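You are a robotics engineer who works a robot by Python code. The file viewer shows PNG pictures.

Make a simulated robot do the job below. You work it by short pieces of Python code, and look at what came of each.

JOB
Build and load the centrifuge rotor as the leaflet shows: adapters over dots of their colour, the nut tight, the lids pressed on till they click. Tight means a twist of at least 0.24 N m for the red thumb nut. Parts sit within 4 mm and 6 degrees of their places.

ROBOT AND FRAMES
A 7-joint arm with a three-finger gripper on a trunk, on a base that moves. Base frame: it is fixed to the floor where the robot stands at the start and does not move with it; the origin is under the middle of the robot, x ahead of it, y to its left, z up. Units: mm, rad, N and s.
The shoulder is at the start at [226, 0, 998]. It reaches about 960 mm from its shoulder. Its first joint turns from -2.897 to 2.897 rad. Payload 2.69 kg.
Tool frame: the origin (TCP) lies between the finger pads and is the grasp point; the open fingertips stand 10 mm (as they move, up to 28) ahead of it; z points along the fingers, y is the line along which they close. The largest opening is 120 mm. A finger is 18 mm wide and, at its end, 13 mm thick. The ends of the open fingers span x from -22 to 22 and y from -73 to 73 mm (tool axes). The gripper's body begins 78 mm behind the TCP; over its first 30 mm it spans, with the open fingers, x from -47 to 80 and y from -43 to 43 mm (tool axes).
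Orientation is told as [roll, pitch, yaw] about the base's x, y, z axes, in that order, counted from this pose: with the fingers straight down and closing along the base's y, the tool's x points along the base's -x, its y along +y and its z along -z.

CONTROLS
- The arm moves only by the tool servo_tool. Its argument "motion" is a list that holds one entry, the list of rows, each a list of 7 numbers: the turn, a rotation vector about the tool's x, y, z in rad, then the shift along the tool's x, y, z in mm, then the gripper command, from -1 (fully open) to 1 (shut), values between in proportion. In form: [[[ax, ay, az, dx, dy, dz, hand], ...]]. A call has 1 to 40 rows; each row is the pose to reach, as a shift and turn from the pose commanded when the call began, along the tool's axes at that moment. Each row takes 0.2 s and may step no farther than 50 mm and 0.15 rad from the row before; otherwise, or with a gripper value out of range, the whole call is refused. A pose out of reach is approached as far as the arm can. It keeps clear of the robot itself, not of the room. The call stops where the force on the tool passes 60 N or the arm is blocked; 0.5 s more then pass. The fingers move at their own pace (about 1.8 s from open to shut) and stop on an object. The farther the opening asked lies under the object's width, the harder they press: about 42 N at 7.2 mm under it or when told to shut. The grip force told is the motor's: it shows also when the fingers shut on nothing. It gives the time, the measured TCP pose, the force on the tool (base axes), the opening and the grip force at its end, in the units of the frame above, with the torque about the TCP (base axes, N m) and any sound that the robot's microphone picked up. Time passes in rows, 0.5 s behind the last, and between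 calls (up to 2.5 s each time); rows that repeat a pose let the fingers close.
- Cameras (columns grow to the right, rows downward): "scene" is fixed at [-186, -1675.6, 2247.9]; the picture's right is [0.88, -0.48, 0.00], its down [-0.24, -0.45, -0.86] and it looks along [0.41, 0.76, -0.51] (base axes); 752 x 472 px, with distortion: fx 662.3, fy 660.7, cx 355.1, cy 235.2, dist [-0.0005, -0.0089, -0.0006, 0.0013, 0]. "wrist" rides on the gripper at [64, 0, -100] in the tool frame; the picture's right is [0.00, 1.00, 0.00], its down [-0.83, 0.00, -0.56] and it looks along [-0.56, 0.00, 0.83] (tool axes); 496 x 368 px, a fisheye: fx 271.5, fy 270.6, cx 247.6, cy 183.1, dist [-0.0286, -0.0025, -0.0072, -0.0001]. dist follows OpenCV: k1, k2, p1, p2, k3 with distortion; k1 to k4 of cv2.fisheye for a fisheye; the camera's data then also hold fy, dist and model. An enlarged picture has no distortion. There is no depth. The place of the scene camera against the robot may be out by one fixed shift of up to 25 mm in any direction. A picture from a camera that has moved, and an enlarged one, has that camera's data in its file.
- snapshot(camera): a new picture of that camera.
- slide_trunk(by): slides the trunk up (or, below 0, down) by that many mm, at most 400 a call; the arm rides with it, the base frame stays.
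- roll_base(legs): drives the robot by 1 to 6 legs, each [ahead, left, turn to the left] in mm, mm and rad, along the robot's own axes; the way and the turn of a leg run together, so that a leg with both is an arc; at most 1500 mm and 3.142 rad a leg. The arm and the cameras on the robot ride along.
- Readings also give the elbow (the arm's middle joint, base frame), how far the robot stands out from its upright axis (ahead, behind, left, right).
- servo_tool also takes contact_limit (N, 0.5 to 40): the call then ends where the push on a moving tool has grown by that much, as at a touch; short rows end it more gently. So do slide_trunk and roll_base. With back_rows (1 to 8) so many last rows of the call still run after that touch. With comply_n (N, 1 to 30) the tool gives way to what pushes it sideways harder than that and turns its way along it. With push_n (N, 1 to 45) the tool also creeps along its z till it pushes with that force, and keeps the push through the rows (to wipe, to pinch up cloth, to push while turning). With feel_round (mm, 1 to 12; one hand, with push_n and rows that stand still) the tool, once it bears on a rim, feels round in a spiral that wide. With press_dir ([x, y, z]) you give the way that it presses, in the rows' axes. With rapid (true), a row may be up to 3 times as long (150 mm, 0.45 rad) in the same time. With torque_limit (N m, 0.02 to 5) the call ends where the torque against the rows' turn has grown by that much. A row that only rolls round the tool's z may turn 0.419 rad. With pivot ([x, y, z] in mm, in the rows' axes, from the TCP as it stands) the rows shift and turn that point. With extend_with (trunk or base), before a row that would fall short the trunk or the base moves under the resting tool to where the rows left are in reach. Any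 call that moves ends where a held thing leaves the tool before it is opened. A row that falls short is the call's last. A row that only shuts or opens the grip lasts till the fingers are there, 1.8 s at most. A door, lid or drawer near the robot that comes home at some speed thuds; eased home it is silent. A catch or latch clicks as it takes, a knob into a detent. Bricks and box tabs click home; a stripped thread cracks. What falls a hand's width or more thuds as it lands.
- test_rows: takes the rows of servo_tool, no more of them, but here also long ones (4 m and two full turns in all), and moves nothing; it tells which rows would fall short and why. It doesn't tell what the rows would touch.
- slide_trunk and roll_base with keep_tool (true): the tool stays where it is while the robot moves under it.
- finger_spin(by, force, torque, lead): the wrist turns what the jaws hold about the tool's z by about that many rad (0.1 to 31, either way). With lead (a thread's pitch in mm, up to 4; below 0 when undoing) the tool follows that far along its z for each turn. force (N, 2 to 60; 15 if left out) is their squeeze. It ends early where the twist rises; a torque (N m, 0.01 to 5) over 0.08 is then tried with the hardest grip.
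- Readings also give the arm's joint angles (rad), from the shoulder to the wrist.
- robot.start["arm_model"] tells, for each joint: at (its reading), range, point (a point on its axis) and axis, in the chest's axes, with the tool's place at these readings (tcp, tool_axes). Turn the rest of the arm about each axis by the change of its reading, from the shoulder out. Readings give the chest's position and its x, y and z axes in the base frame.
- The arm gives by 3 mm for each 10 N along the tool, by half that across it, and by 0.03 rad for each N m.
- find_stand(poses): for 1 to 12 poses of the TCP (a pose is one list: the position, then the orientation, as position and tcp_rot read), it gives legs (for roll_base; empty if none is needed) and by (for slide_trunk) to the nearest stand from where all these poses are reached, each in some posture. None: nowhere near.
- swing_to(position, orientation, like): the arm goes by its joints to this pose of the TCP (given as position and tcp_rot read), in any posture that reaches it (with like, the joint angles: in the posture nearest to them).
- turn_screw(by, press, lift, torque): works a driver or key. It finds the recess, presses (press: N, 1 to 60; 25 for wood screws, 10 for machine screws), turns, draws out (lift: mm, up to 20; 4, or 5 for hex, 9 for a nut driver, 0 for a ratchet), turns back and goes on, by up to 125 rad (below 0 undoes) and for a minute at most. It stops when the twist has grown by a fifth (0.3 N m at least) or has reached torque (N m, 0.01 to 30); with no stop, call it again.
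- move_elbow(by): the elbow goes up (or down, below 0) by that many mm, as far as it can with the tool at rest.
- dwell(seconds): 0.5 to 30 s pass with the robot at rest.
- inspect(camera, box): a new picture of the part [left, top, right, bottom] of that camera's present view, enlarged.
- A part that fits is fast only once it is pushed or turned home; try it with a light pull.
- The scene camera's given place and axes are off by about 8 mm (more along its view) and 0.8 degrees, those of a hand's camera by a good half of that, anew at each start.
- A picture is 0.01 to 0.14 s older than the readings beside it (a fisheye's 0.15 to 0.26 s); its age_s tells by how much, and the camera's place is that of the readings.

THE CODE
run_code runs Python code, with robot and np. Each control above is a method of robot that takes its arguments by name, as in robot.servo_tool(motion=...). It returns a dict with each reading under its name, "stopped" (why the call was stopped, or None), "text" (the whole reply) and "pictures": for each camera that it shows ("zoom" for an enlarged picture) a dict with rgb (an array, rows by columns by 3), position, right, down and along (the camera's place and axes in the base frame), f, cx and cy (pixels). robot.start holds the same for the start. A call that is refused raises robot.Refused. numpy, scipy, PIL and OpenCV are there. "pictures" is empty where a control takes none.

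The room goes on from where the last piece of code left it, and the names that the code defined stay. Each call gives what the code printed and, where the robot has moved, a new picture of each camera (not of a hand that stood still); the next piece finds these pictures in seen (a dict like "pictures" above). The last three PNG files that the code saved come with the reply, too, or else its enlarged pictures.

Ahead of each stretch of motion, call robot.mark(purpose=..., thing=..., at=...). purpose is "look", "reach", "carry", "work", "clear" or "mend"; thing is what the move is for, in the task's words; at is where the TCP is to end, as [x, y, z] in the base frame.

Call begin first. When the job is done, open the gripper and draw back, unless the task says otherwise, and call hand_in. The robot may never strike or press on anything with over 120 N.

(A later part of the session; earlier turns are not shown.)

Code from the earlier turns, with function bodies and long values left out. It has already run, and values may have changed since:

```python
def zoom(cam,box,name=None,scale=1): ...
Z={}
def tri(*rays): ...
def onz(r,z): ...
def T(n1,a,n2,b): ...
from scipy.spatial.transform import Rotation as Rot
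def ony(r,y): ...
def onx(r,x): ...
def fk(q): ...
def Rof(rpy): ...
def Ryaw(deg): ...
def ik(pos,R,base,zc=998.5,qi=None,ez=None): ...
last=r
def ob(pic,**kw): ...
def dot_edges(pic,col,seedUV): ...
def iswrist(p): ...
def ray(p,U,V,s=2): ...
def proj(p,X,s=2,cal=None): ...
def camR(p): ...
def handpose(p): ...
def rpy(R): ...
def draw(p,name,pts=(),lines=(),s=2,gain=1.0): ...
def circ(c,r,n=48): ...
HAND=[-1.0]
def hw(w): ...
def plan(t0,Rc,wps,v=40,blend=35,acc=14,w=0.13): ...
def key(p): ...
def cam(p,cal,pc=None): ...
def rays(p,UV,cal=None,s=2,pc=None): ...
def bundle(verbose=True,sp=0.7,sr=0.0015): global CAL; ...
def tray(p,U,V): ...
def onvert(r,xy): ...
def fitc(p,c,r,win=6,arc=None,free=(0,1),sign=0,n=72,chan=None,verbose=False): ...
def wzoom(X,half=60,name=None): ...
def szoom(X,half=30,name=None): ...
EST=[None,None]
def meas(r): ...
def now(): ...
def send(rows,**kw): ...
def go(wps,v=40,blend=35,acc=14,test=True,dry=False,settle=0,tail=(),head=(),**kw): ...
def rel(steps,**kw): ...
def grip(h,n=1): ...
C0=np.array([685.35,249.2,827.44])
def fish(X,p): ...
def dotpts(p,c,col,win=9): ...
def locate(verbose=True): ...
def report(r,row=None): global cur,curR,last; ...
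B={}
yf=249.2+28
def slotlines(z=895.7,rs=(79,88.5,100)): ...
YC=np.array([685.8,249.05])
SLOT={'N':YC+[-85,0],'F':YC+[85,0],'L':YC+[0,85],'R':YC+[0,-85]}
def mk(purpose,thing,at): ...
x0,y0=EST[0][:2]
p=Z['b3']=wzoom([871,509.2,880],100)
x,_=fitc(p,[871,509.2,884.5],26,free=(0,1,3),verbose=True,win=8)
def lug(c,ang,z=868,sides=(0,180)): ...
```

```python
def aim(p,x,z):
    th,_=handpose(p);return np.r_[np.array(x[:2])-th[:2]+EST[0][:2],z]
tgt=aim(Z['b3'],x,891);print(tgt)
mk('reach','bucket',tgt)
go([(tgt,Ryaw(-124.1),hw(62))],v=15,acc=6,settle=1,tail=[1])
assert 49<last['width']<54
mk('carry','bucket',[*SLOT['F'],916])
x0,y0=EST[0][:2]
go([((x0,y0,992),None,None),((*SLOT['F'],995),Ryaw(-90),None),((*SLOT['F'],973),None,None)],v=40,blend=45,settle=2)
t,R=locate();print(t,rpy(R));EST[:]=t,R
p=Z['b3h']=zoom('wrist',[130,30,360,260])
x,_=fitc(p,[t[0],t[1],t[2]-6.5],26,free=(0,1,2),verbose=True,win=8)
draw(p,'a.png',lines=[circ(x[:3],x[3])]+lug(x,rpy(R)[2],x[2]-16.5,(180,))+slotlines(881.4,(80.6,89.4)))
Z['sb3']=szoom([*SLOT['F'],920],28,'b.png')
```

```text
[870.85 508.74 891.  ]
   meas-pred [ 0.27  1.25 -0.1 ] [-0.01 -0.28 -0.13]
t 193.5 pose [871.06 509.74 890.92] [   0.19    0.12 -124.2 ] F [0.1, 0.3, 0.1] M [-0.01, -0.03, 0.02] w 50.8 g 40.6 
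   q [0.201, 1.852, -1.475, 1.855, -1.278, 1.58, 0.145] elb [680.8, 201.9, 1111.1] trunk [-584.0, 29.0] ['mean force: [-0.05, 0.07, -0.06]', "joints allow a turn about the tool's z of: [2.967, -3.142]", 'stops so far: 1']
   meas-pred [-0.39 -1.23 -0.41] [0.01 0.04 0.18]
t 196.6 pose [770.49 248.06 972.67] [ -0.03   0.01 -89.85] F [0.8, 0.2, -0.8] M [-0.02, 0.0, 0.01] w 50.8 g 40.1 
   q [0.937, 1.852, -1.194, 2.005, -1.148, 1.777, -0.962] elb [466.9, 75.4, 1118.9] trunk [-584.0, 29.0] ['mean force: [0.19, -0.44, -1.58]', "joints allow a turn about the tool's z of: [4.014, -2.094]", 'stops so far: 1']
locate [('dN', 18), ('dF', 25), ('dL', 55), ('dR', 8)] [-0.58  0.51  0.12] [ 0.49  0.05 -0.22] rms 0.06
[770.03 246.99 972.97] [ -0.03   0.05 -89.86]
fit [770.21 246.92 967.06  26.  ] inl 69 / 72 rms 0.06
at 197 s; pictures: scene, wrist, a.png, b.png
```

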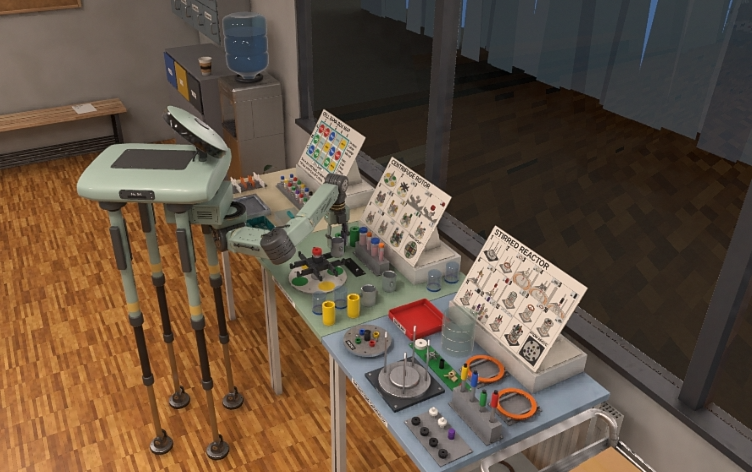

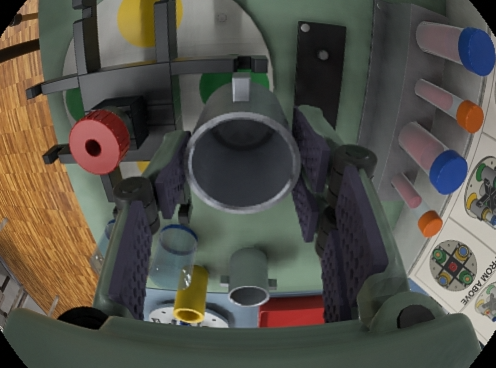

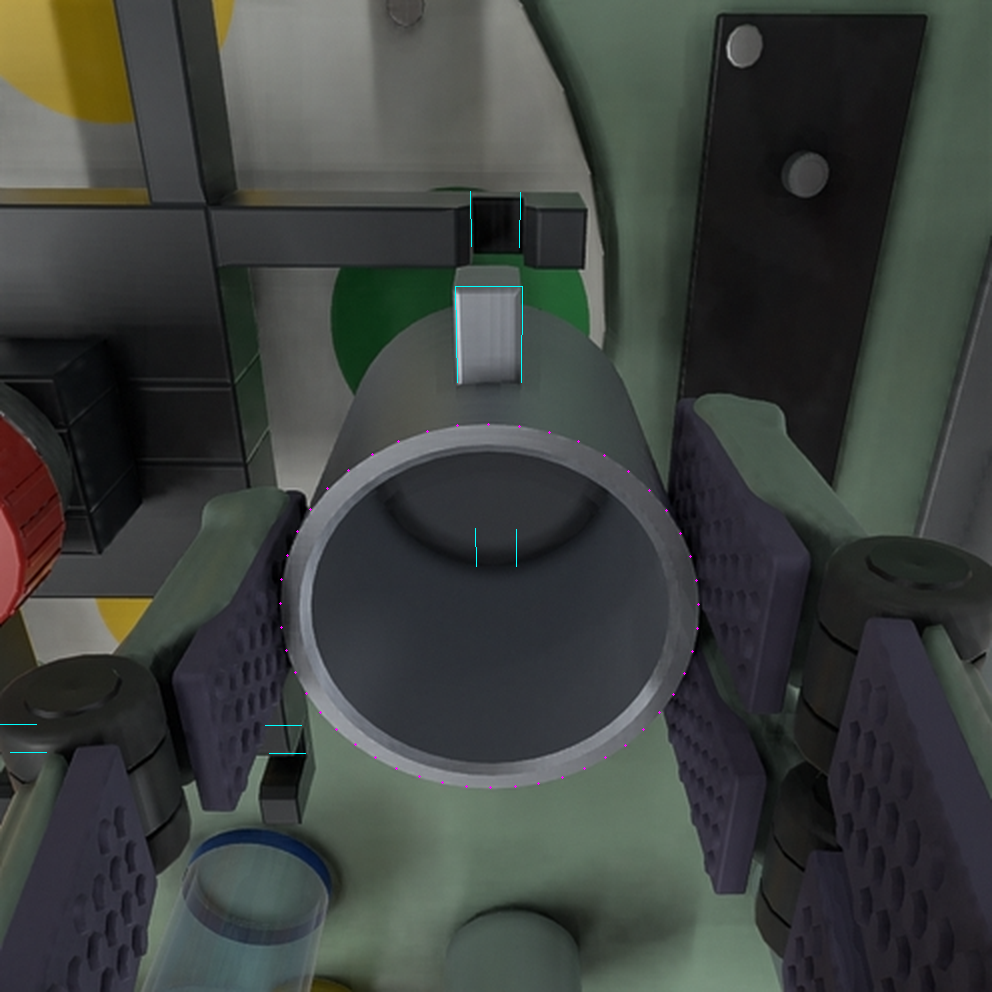

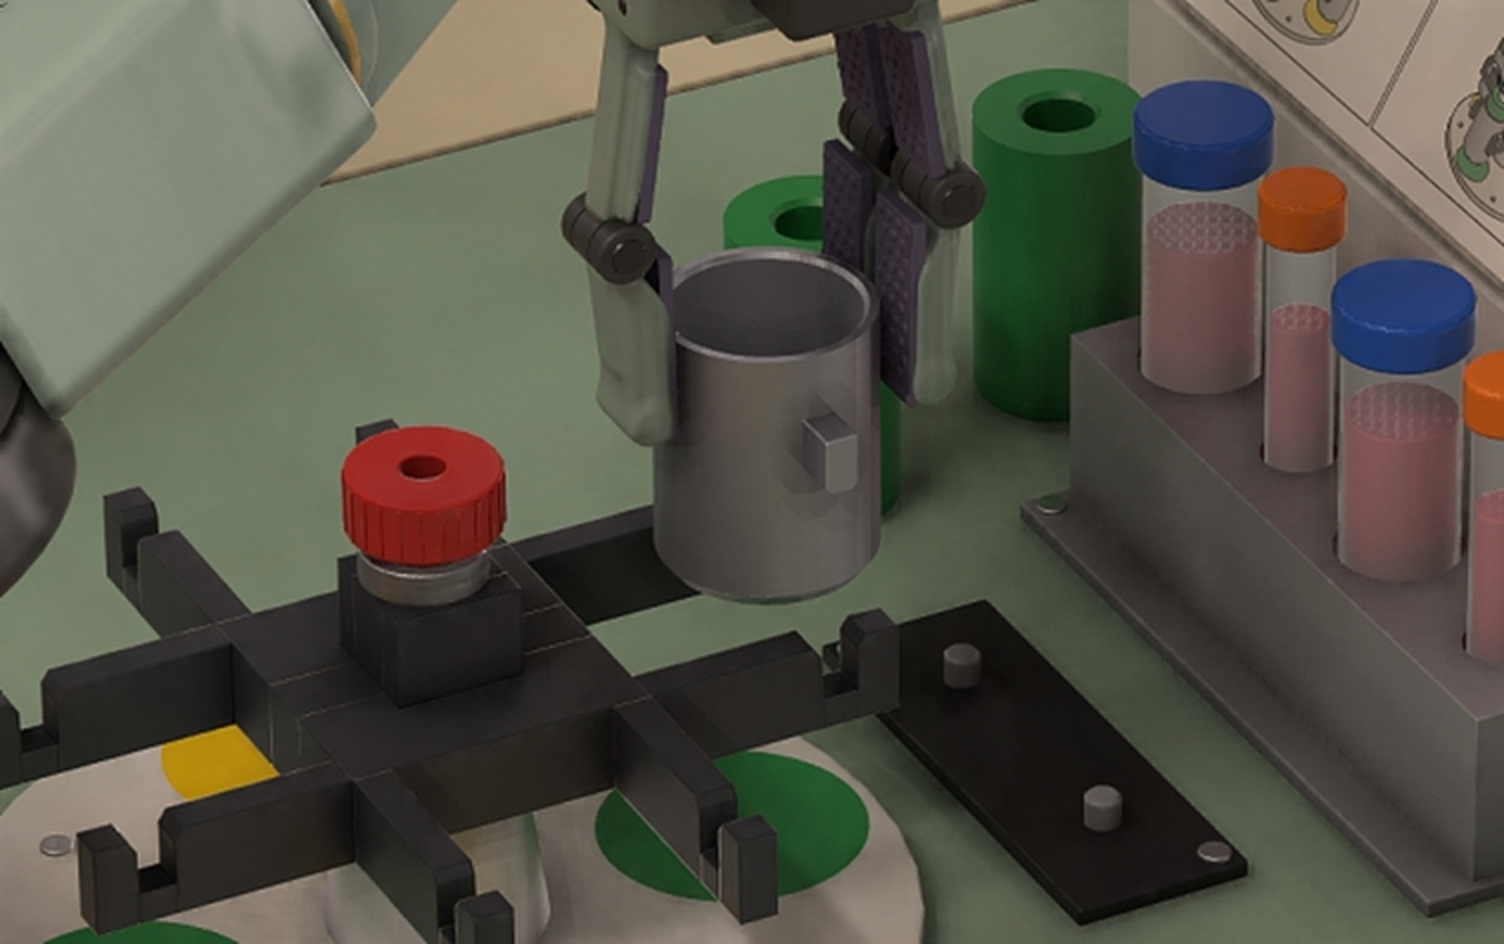

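```python
print([onz(ray(Z['b3h'],*uv),895.7) for uv in[(207,207),(218,265),(586,208),(583,267)]])
def lower(dxy,depth,lim=6,over=3,step=5,first=2,dyaw=0,R1=None,**kw):
    t0,Rc=now();zs=[first]
    while zs[-1]<depth-6: zs.append(min(zs[-1]+step,depth-5.9) if zs[-1]+step<depth-4 else depth-4)
    while zs[-1]<depth+over: zs.append(zs[-1]+2)
    Rt=Rc if R1 is None else R1
    rv=Rot.from_matrix(Rc.T@Rt).as_rotvec()
    rows=[list(map(float,np.r_[rv,Rc.T@np.array([dxy[0],dxy[1],-z]),HAND[0]])) for z in zs]
    r=robot.servo_tool(motion=[rows],contact_limit=lim,**kw);report(r,rows[-1])
    print('went down',t0[2]-EST[0][2],'of',depth);return r
mk('carry','bucket',[770.8,248.4,916])
lower((0.7,1.5),57.2,lim=6)
Z['sb3b']=szoom([*SLOT['F'],900],28,'b.png')
```

```text
[array([722.78, 285.32, 895.7 ]), array([723.13, 276.41, 895.7 ]), array([785.41, 285.5 , 895.7 ]), array([785.36, 276.41, 895.7 ])]
t 200.4 pose [771.42 250.43 917.7 ] [  0.12   0.13 -89.89] F [-0.5, -0.8, 0.3] M [0.0, -0.01, 0.0] w 50.8 g 39.5 
   q [0.944, 1.785, -1.29, 2.082, -1.243, 1.702, -0.935] elb [464.5, 66.7, 1094.1] trunk [-585.0, 28.0] ["joints allow a turn about the tool's z of: [4.014, -2.094]", 'stops so far: 1', "stopped in row 16: the force on the tool changed by as much as was asked; the commanded pose now lies on the row's line, as far along as the tool got"]
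went down 55.26134031387721 of 57.2
at 200 s; pictures: scene, wrist, b.png
```

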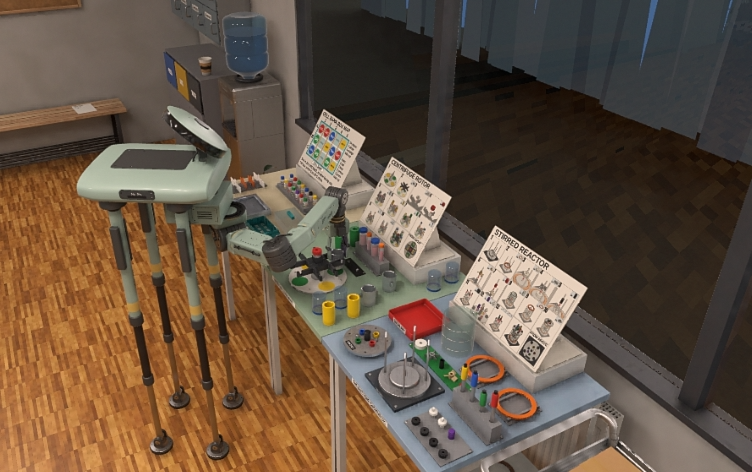

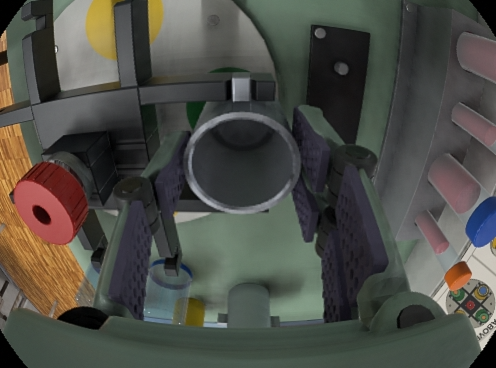

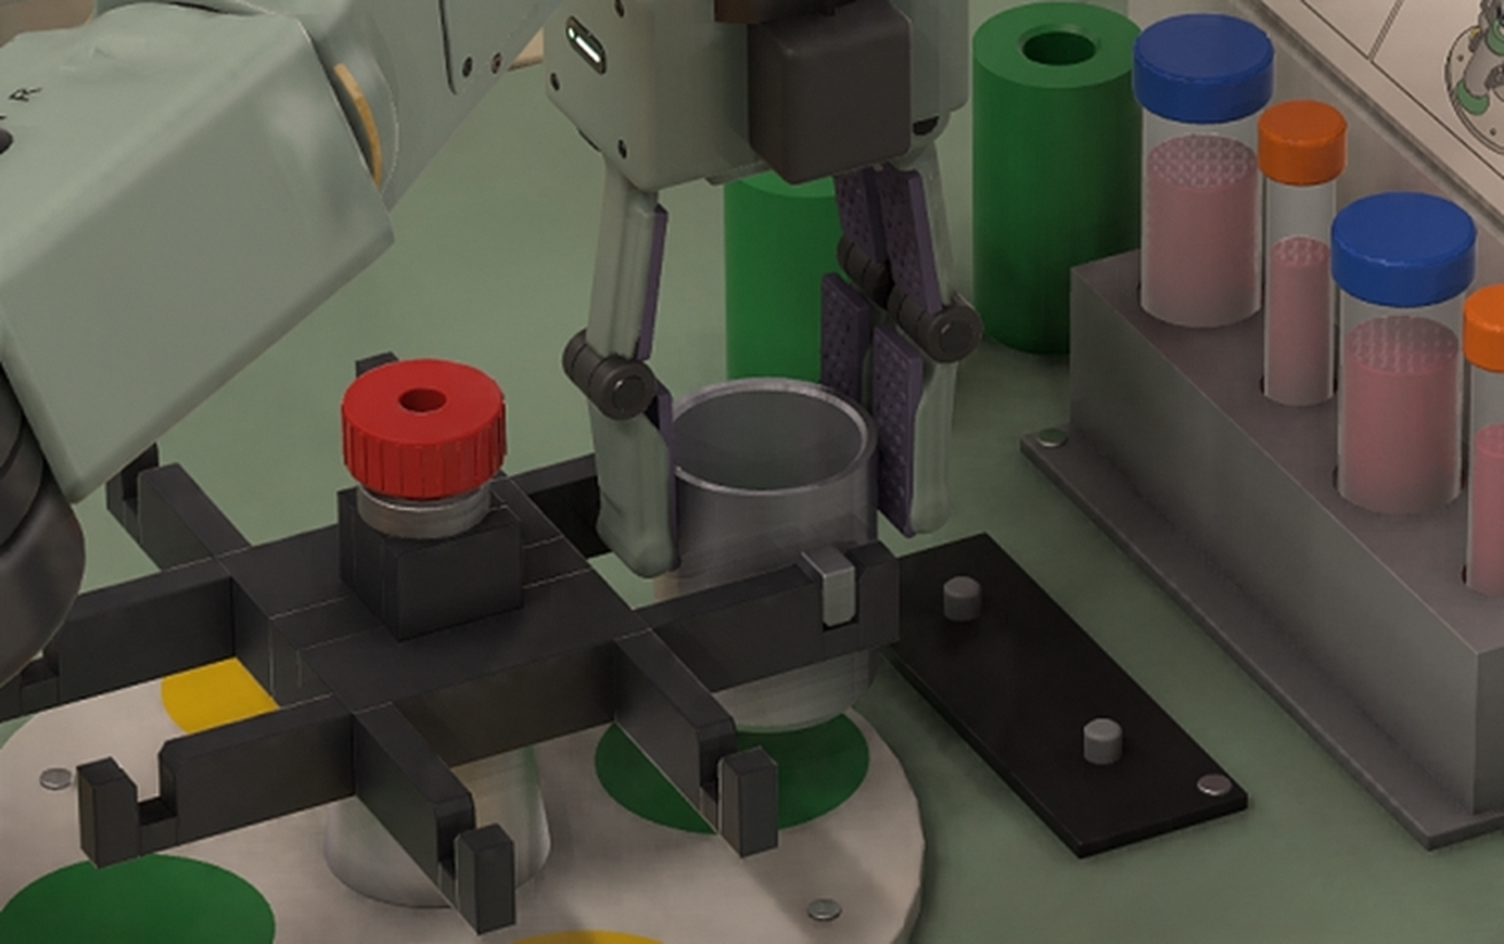

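```python
mk('clear','bucket',[771,250,960])
grip(hw(62))
x0,y0=EST[0][:2]
mk('reach','bucket',[1065,522,891])
w=[((x0,y0,972),None,hw(66)),((900,520,975),Ryaw(-15),None),((1050,542,950),Ryaw(9.5),None),((1065,524,925),None,None)]
go(w,v=40,blend=40,settle=2)
p=Z['b4']=wzoom([1065,522.3,880],100)
x,_=fitc(p,[1065,522.3,884.5],26,free=(0,1,3),verbose=True,win=8)
draw(p,'a.png',lines=[circ(x[:3],x[3])]+lug(x,9.5))
Z['sb4']=szoom([1060,500,1000],50,'b.png')
```

```text
meas-pred [-0.01  0.03 -0.02] [ 0.08 -0.   -0.01]
t 200.9 pose [771.42 250.44 917.69] [  0.12   0.17 -89.9 ] F [-0.4, -0.3, 0.4] M [0.0, 0.01, 0.03] w 62.0 g 0.1 
   q [0.944, 1.785, -1.29, 2.082, -1.243, 1.702, -0.935] elb [464.5, 66.7, 1094.1] trunk [-585.0, 28.0] ['mean force: [-0.02, -0.12, -0.35]', "joints allow a turn about the tool's z of: [4.014, -2.094]", 'stops so far: 1']
   meas-pred [ 0.43  1.06 -0.45] [-0.17  0.27  0.06]
t 205.2 pose [1065.34  524.85  924.64] [-0.1   0.23  9.55] F [-0.3, 0.1, 0.6] M [-0.01, 0.01, 0.02] w 66.0 g 0.1 
   q [-0.3, 1.773, -1.477, 0.829, -1.484, 1.782, -2.716] elb [754.1, 358.9, 1084.2] trunk [-585.0, 28.0] ['mean force: [0.05, -0.44, -0.29]', "joints allow a turn about the tool's z of: [5.76, -0.175]", 'stops so far: 1']
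fit [1066.43  523.55  884.5    26.27] inl 69 / 72 rms 0.03
at 205 s; pictures: scene, wrist, a.png, b.png
```

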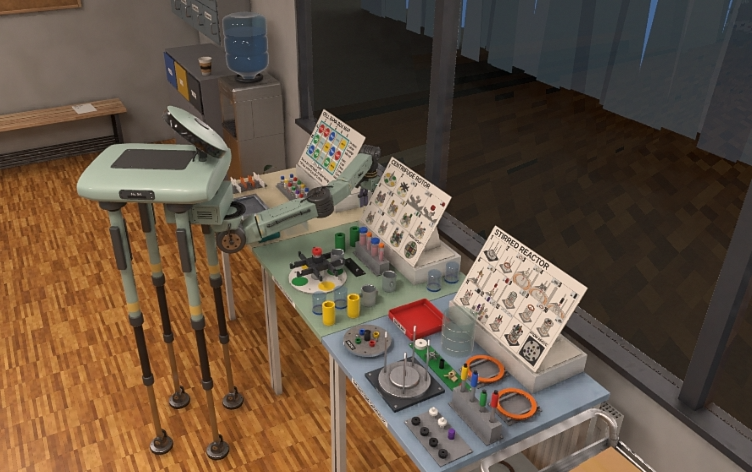

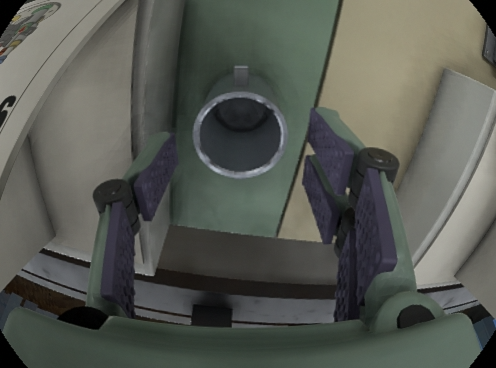

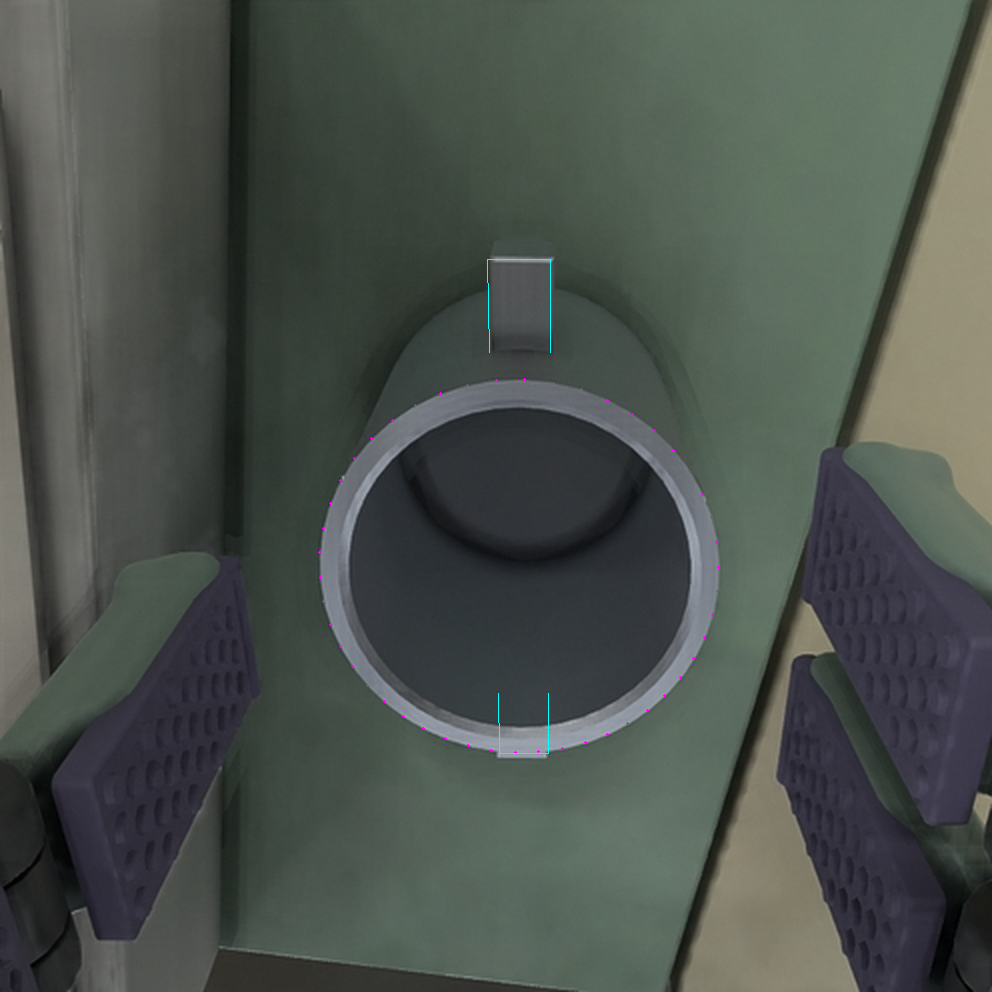

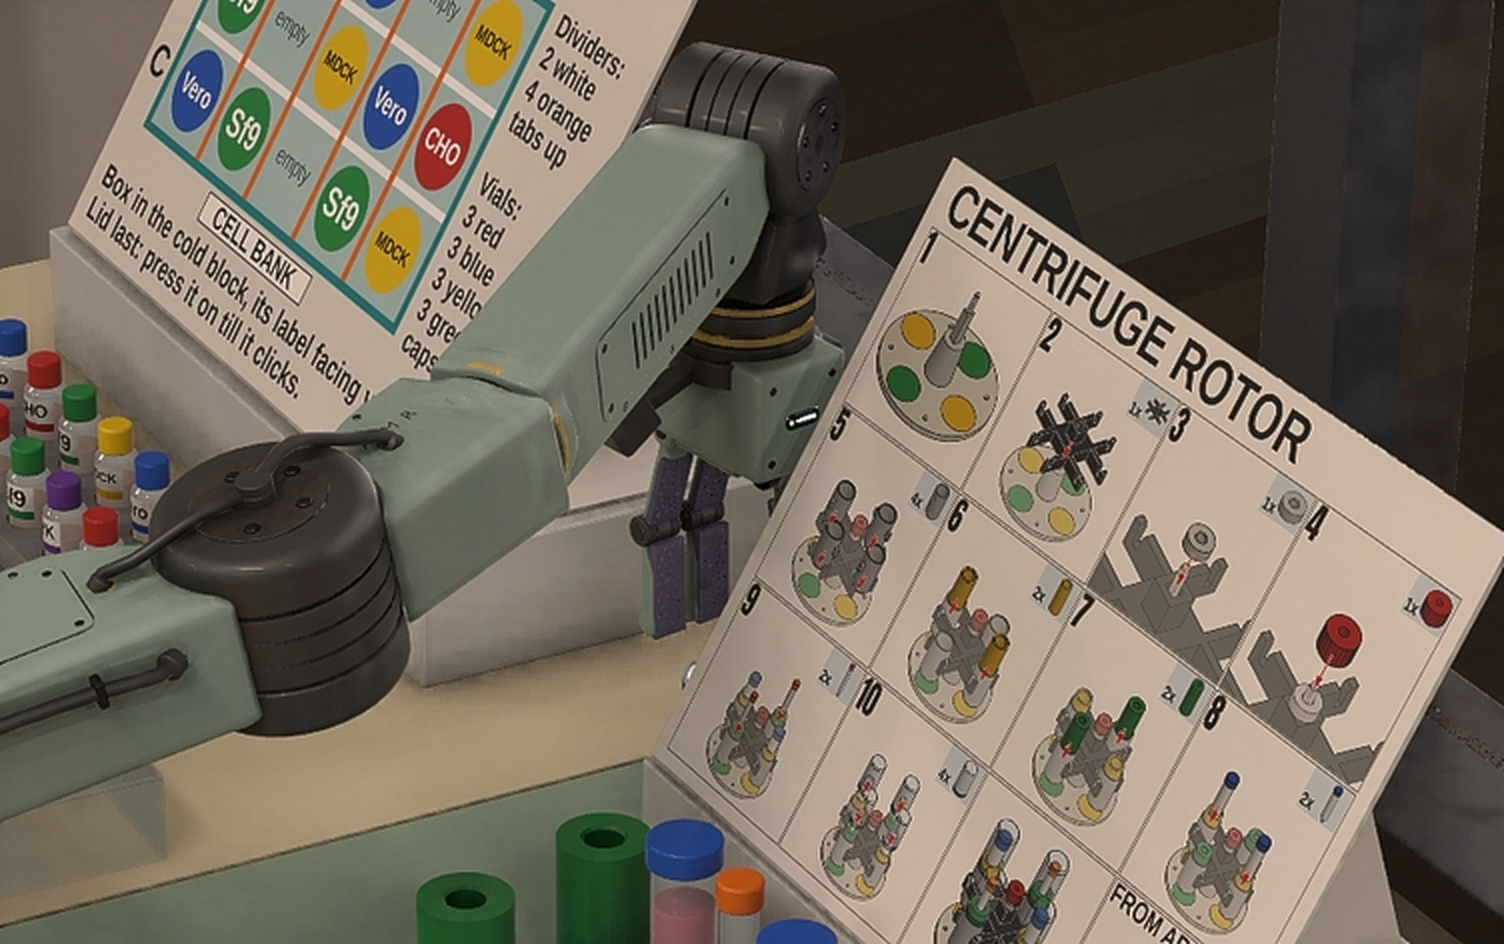

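```python
x,_=fitc(Z['b4'],x[:3],26,free=(0,1,2),verbose=True,win=4)
tgt=aim(Z['b4'],x,891);print(tgt)
mk('reach','bucket',tgt)
go([(tgt,Ryaw(9.1),hw(62))],v=15,acc=6,settle=1,tail=[1])
assert 49<last['width']<54
mk('carry','bucket',[*SLOT['L'],916])
x0,y0=EST[0][:2]
go([((x0-2,y0+10,925),None,None),((950,545,965),None,None),((780,470,995),Ryaw(2),None),((*SLOT['L'],995),Ryaw(0),None),((*SLOT['L'],973),None,None)],v=40,blend=45,settle=2)
def bucket_hover(nm):
    t,R=locate();print(t,rpy(R));EST[:]=t,R
    p=Z[nm]=zoom('wrist',[130,30,360,260])
    x,_=fitc(p,[t[0],t[1],t[2]-6.5],26,free=(0,1,2),verbose=True,win=8)
    draw(p,'a.png',lines=[circ(x[:3],x[3])]+lug(x,rpy(R)[2],x[2]-16.5,(180,))+slotlines(881.4,(80.6,89.4)),gain=1.3)
    return x
x=bucket_hover('b4h')
```

```text
fit [1065.81  523.48  885.92   26.  ] inl 69 / 72 rms 0.02
[1065.29  523.51  891.  ]
   meas-pred [ 0.72 -1.3  -1.5 ] [ 0.16 -0.   -0.23]
t 207.5 pose [1065.87  522.47  889.8 ] [ 0.12 -0.02  8.91] F [0.0, -0.4, -0.1] M [-0.01, -0.02, 0.02] w 50.8 g 41.0 
   q [-0.264, 1.726, -1.491, 0.899, -1.496, 1.726, -2.676] elb [755.3, 343.5, 1068.7] trunk [-585.0, 28.0] ['mean force: [0.1, -0.08, -0.09]', "joints allow a turn about the tool's z of: [5.76, -0.175]", 'stops so far: 1']
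   meas-pred [-1.32 -0.87  0.11] [-0.1   0.1   0.18]
t 211.2 pose [684.74 333.35 973.09] [-0.08  0.08  0.15] F [0.3, -0.7, 0.0] M [-0.02, 0.03, 0.01] w 50.8 g 39.6 
   q [0.993, 1.871, -1.028, 2.32, -0.977, 1.733, -2.239] elb [443.3, 73.4, 1132.0] trunk [-585.0, 28.0] ['mean force: [0.16, -0.12, -1.85]', "joints allow a turn about the tool's z of: [5.411, -0.873]", 'stops so far: 1']
locate [('dN', 57), ('dL', 24), ('dR', 19)] [-0.96  0.26 -0.03] [-0.41 -0.02 -0.94] rms 0.07
[684.   332.91 973.28] [-0.06  0.08  0.14]
fit [684.03 333.05 967.94  26.  ] inl 72 / 72 rms 0.06
at 211 s; pictures: scene, wrist, a.png
```

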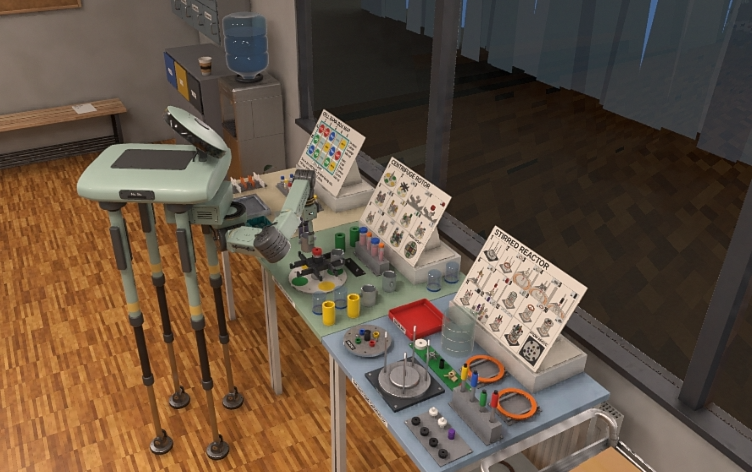

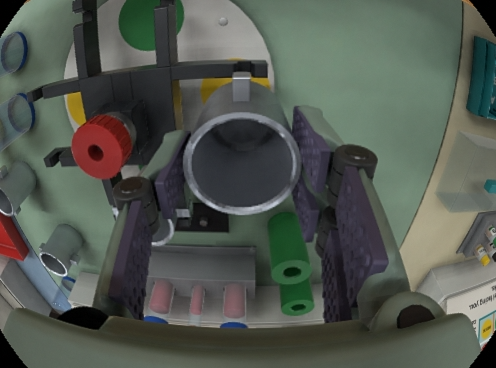

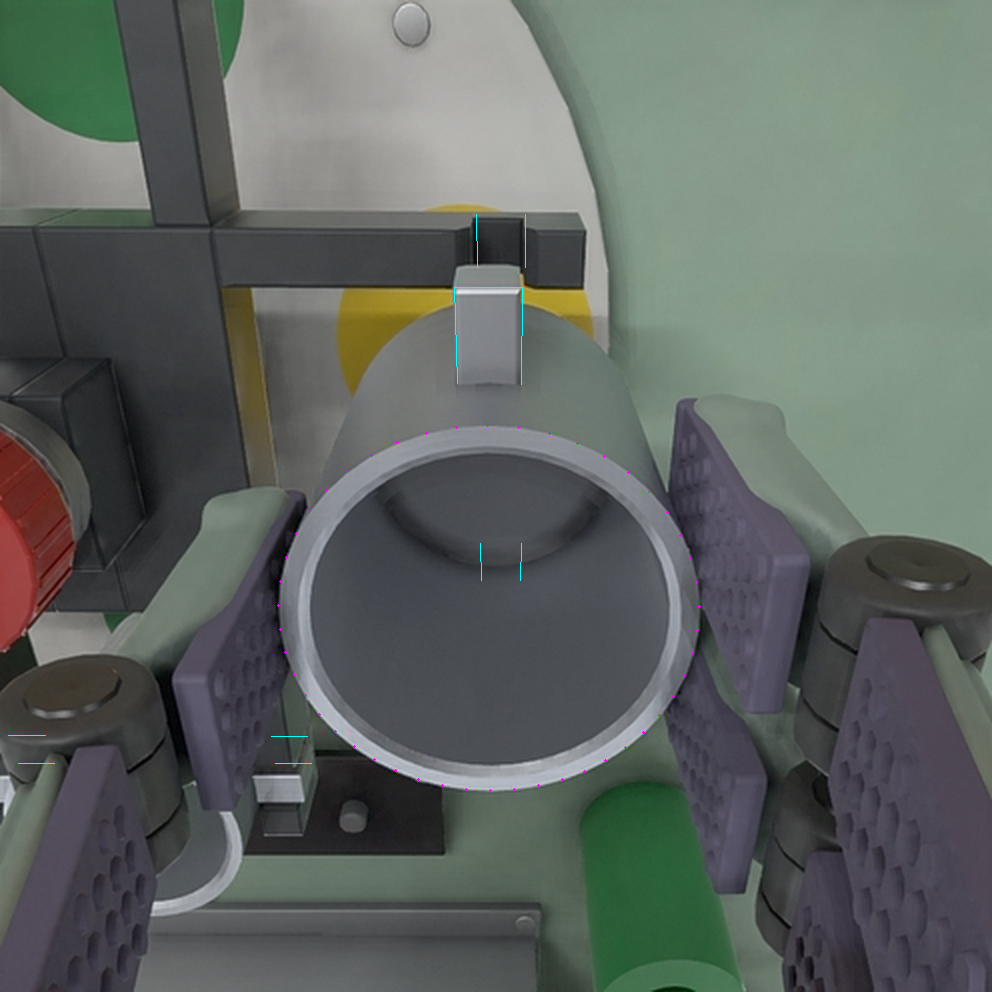

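```python
print([onz(ray(Z['b4h'],*uv),895.7) for uv in[(211,228),(222,286),(585,231),(583,287)]])
YC=np.array([686.0,248.5])
SLOT={'N':YC+[-85,0],'F':YC+[85,0],'L':YC+[0,85],'R':YC+[0,-85]}
def slotlines(z=895.7,rs=(79,88.5,100)):
    L=[]
    for a in(0,90,180,270):
        Rz=Rot.from_euler('z',a,degrees=True).as_matrix()
        for s in(-1,1):
            for r_ in rs: L.append([np.r_[YC,z]+Rz@[r_,s*28,0],np.r_[YC,z]+Rz@[r_,s*37,0]])
    return L
mk('carry','bucket',[*SLOT['L'],916])
lower(SLOT['L']-x[:2],x[2]-910.8,lim=6)
Z['sb4b']=szoom([*SLOT['L'],900],28,'b.png')
```

```text
[array([648.84, 285.65, 895.7 ]), array([657.97, 286.01, 895.7 ]), array([648.97, 348.29, 895.7 ]), array([657.82, 348.39, 895.7 ])]
t 215.0 pose [688.99 334.46 917.36] [-0.07  0.    0.16] F [-0.9, -1.0, 0.2] M [0.0, -0.03, 0.03] w 50.8 g 40.1 
   q [0.984, 1.806, -1.162, 2.4, -1.112, 1.66, -2.213] elb [448.4, 68.2, 1103.6] trunk [-584.0, 29.0] ["joints allow a turn about the tool's z of: [5.411, -0.873]", 'stops so far: 1', "stopped in row 16: the force on the tool changed by as much as was asked; the commanded pose now lies on the row's line, as far along as the tool got"]
went down 55.92186796501187 of 57.13948365287354
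at 215 s; pictures: scene, wrist, b.png
```

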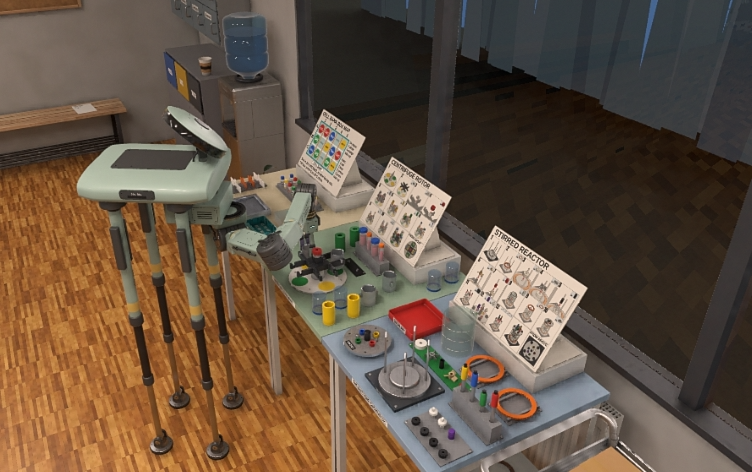

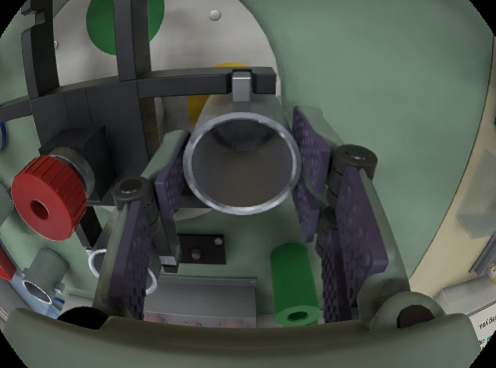

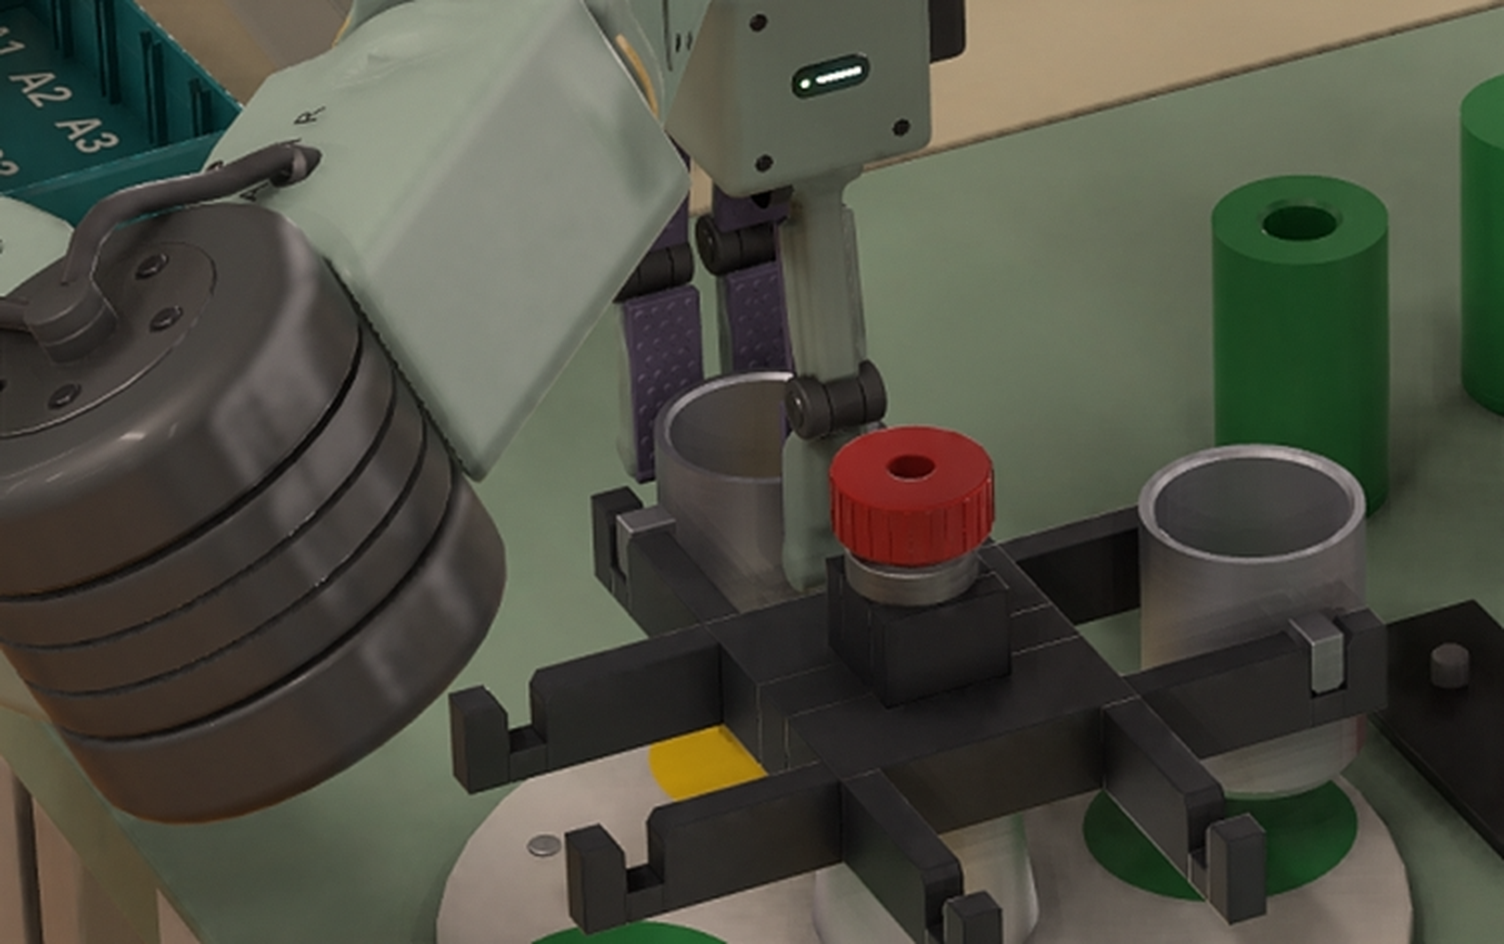

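```python
x=bucket_hover('b4s')
xf,_=fitc(Z['sb4b'],[*SLOT['F'],910.8],26,free=(0,2),verbose=True,win=5)
```

```text
locate [('dN', 57), ('dL', 17)] [-0.91 -1.04 -1.02] [ 0.71  1.08 -1.32] rms 0.06
[687.67 333.67 916.63] [-0.04 -0.05  0.08]
fit [687.65 333.8  911.39  26.  ] inl 72 / 72 rms 0.06
fit [770.13 248.5  913.11  26.  ] inl 71 / 72 rms 0.12
at 215 s; pictures: a.png
```

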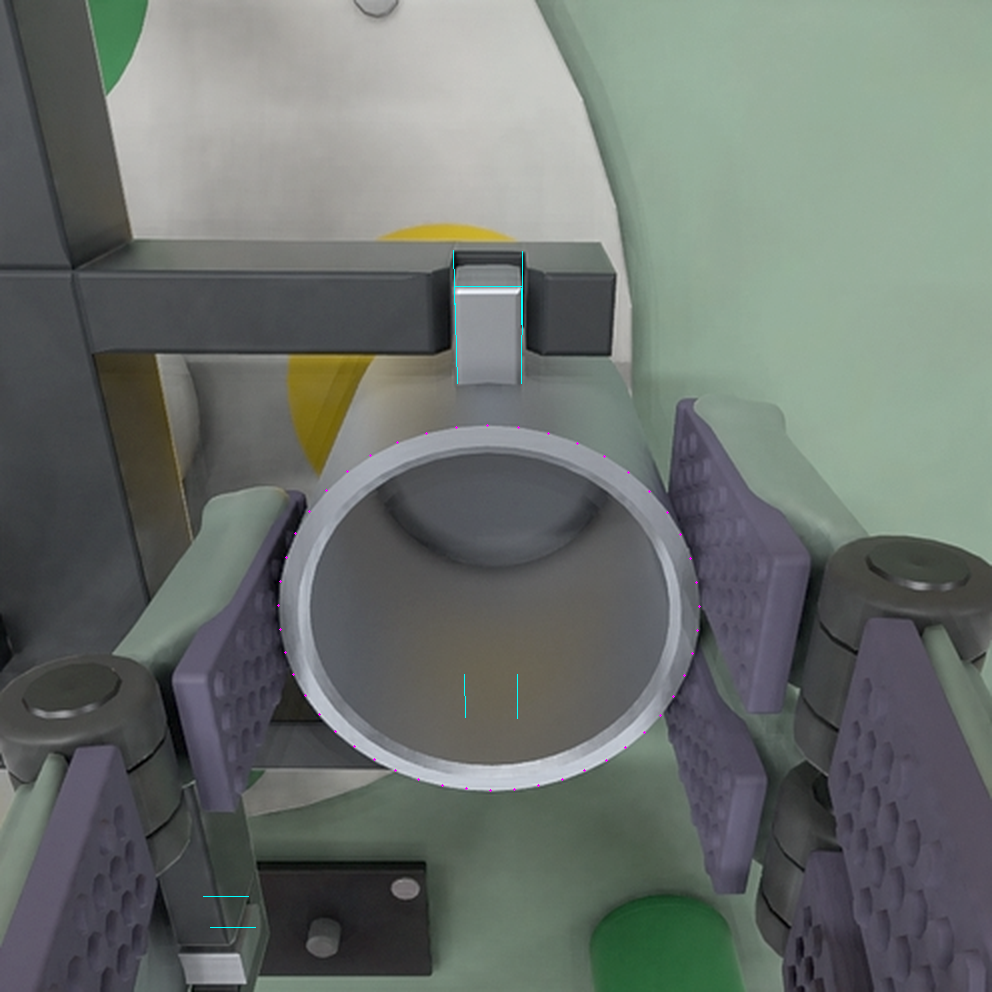

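```python
mk('clear','bucket',[686.3,333.6,1005])
t0,Rc=now();d=Rc.T@np.array([-1.1,0,0])
rows=[list(map(float,np.r_[0,0,0,d,1])),list(map(float,np.r_[0,0,0,d,1])),list(map(float,np.r_[0,0,0,d,hw(62)]))]
rows+=[list(map(float,np.r_[0,0,0,Rc.T@np.array([-1.1,0,z]),hw(62 if z<40 else 68)])) for z in(12,38,68,88,95)]
send(rows)
bx,by,bh=last['robot x, y, heading']
def leg_to(x,y,h):
    bx,by,bh=last['robot x, y, heading'];th=h-bh
    d=Rot.from_euler('z',-bh).as_matrix()[:2,:2]@np.array([x-bx,y-by])
    V=np.eye(2) if abs(th)<1e-3 else np.array([[np.sin(th)/th,-(1-np.cos(th))/th],[(1-np.cos(th))/th,np.sin(th)/th]])
    a=np.linalg.solve(V,d);return [float(a[0]),float(a[1]),float(th)]
L=leg_to(100,120,0);print(L)
# sweep of base, tool and elbow along the arc
loc=lambda P:Rot.from_euler('z',-bh).apply(np.array(P)-[bx,by,0])
for s in np.linspace(0.01,1,6):
    th=L[2]*s;V=np.array([[np.sin(th)/th,-(1-np.cos(th))/th],[(1-np.cos(th))/th,np.sin(th)/th]])
    b=np.r_[np.array([bx,by])+Rot.from_euler('z',bh).as_matrix()[:2,:2]@V@(np.array(L[:2])*s),0];Rb=Rot.from_euler('z',bh+th)
    print(b[:2],'tcp',b+Rb.apply(loc(EST[0])),'elbow',b+Rb.apply(loc(last['elbow'])))
for k,(v,yw) in {'N':((601,248.5,916),-90),'Nhi':((601,248.5,1085),-90),'L1':((600,52,895),-90),'Y1':((597,-32,905),-90),'G2':((927,402,905),-90),'G2hi':((927,402,1000),-90),'tube':((925,322,1060),-90),'B1':((776,13,891),-7.3),'R':((686,163,916),0)}.items():
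    q,e,el=ik(v,Ryaw(yw),(100,120,0),zc=1007);print(k,q,round(e,1),el)
```

```text
meas-pred [0.4  0.92 0.56] [-0.07 -0.05 -0.08]
t 217.1 pose [ 686.89  334.41 1012.08] [-0.1  -0.09  0.02] F [0.1, -0.7, -0.2] M [0.05, -0.01, -0.01] w 68.2 g 0.1 
   q [0.974, 1.911, -0.953, 2.239, -0.913, 1.796, -2.244] elb [446.8, 82.0, 1145.2] trunk [-584.0, 29.0] ["joints allow a turn about the tool's z of: [5.411, -0.873]", 'stops so far: 1']
[5.210580984374575, -433.53167292912485, 0.554]
[209.87 529.38] tcp [ 685.75  333.32 1012.08] elbow [ 447.07   79.59 1145.2 ]
[170.13 453.34] tcp [ 664.61  310.55 1012.08] elbow [ 455.14   32.21 1145.2 ]
[138.95 373.4 ] tcp [ 646.09  285.61 1012.08] elbow [ 468.35  -13.99 1145.2 ]
[116.71 290.53] tcp [ 630.41  258.78 1012.08] elbow [ 486.54  -58.47 1145.2 ]
[103.67 205.72] tcp [ 617.76  230.4  1012.08] elbow [ 509.48 -100.7  1145.2 ]
[100. 120.] tcp [ 608.3   200.81 1012.08] elbow [ 536.92 -140.15 1145.2 ]
N [ 0.84  1.88 -1.2   2.37 -1.1   1.59  0.02] 0.0 [ 576.95 -111.61 1127.  ]
Nhi [ 0.68  1.9  -0.82  2.04 -0.87  2.01  0.08] 0.0 [ 600.65  -69.32 1147.59]
L1 [ 1.57  1.88 -1.23  2.46 -1.12  1.54 -0.63] 0.0 [ 360.99 -219.44 1127.  ]
Y1 [ 1.78  1.88 -1.25  2.37 -1.13  1.57 -0.94] 0.0 [ 287.71 -219.   1127.  ]
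G2 [ 0.01  1.94 -1.88  0.92 -1.09  1.56 -0.72] 0.0 [ 666.11  151.85 1127.  ]
G2hi [-0.08  1.91 -1.52  0.69 -1.39  1.86 -0.77] 0.0 [ 662.14  180.83 1127.  ]
tube [ 0.08  1.93 -1.3   0.76 -1.5   2.01 -0.82] 0.0 [ 662.25  127.14 1141.06]
B1 [ 1.22  1.9  -1.49  1.9  -1.23  1.54 -2.34] 0.0 [ 474.77 -187.25 1127.  ]
R [ 1.06  1.88 -1.3   2.2  -1.16  1.6  -1.95] 0.0 [ 522.93 -158.92 1127.  ]
at 217 s; pictures: scene, wrist
```

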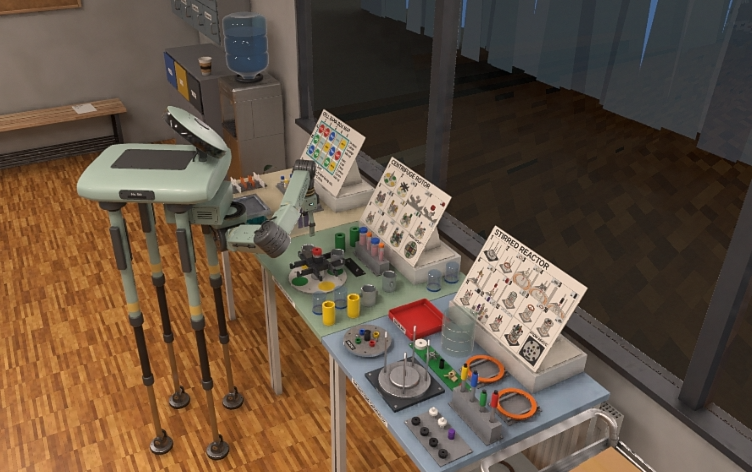

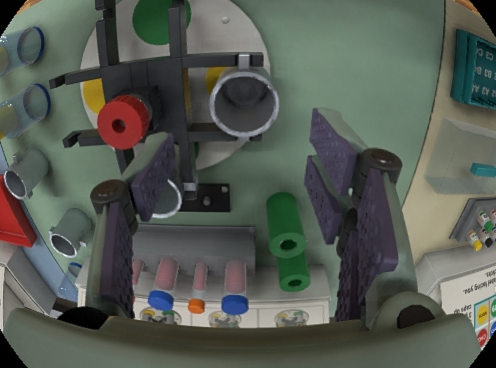

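```python
t,R=locate();EST[:]=t,R
Z['w20L']=wzoom([*SLOT['L'],911],60);xL,_=fitc(Z['w20L'],[*SLOT['L'],911.3],26,free=(0,1,2),verbose=True,win=8)
Z['w20t']=zoom('wrist',[120,220,330,320],'a.png',2)
for k,(v,yw) in {'N':((601,248.5,916),-90),'Nhi':((601,248.5,1085),-90),'L1':((600,52,895),-90),'Y1':((597,-32,905),-90),'G2hi':((927,402,1000),-90),'tube':((925,322,1060),-90),'B1':((776,13,891),-7.3),'R':((686,163,916),0)}.items():
    q,e,el=ik(v,Ryaw(yw),(138,250,-0.554),zc=1007);print(k,q,round(e,1),el)
L=leg_to(138,250,last['robot x, y, heading'][2]);L[2]=0.0;print(L)
mk('reach','bucket',[613,51,1012])
r=robot.roll_base(legs=[L]);report(r);print(r['robot x, y, heading'])
```

```text
locate [('dN', 55), ('dF', 6), ('dL', 8), ('dR', 22)] [-1.05 -0.57 -2.97] [-0.73 -0.29 -1.48] rms 0.06
fit [686.21 334.1  910.85  26.  ] inl 71 / 72 rms 0.04
N [ 0.33  1.87 -1.19  2.39 -1.09  1.59  0.  ] 0.0 [ 571.01 -111.16 1127.  ]
Nhi [ 0.17  1.9  -0.81  2.06 -0.85  2.01  0.07] 0.0 [ 597.34  -69.07 1147.18]
L1 [ 1.06  1.88 -1.23  2.46 -1.12  1.54 -0.67] 0.0 [ 350.39 -209.73 1127.  ]
Y1 [ 1.26  1.88 -1.25  2.36 -1.13  1.57 -0.98] 0.0 [ 280.56 -206.63 1127.  ]
G2hi [-0.57  1.9  -1.5   0.77 -1.39  1.86 -0.74] 0.0 [ 669.17  172.67 1127.  ]
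tube [-0.43  1.92 -1.29  0.83 -1.48  2.01 -0.8 ] 0.0 [ 666.6   121.91 1140.41]
B1 [ 0.7   1.9  -1.49  1.9  -1.23  1.54 -2.36] 0.0 [ 470.31 -180.37 1127.  ]
R [ 0.54  1.88 -1.29  2.21 -1.15  1.6  -1.97] 0.0 [ 516.16 -155.4  1127.  ]
[85.92032929697433, -279.7393733701059, 0.0]
t 219.9 pose [ 614.4    51.24 1011.38] [-0.16 -0.03  0.26] F [0.2, 0.5, -0.2] M [0.02, 0.01, 0.01] w 68.2 g 0.1 
   q [0.974, 1.909, -0.955, 2.241, -0.913, 1.794, -2.244] elb [376.0, -202.9, 1148.7] trunk [-584.0, 29.0] ['stops so far: 1']
[139.9, 247.5, -0.551]
at 220 s; pictures: scene, wrist, a.png
```

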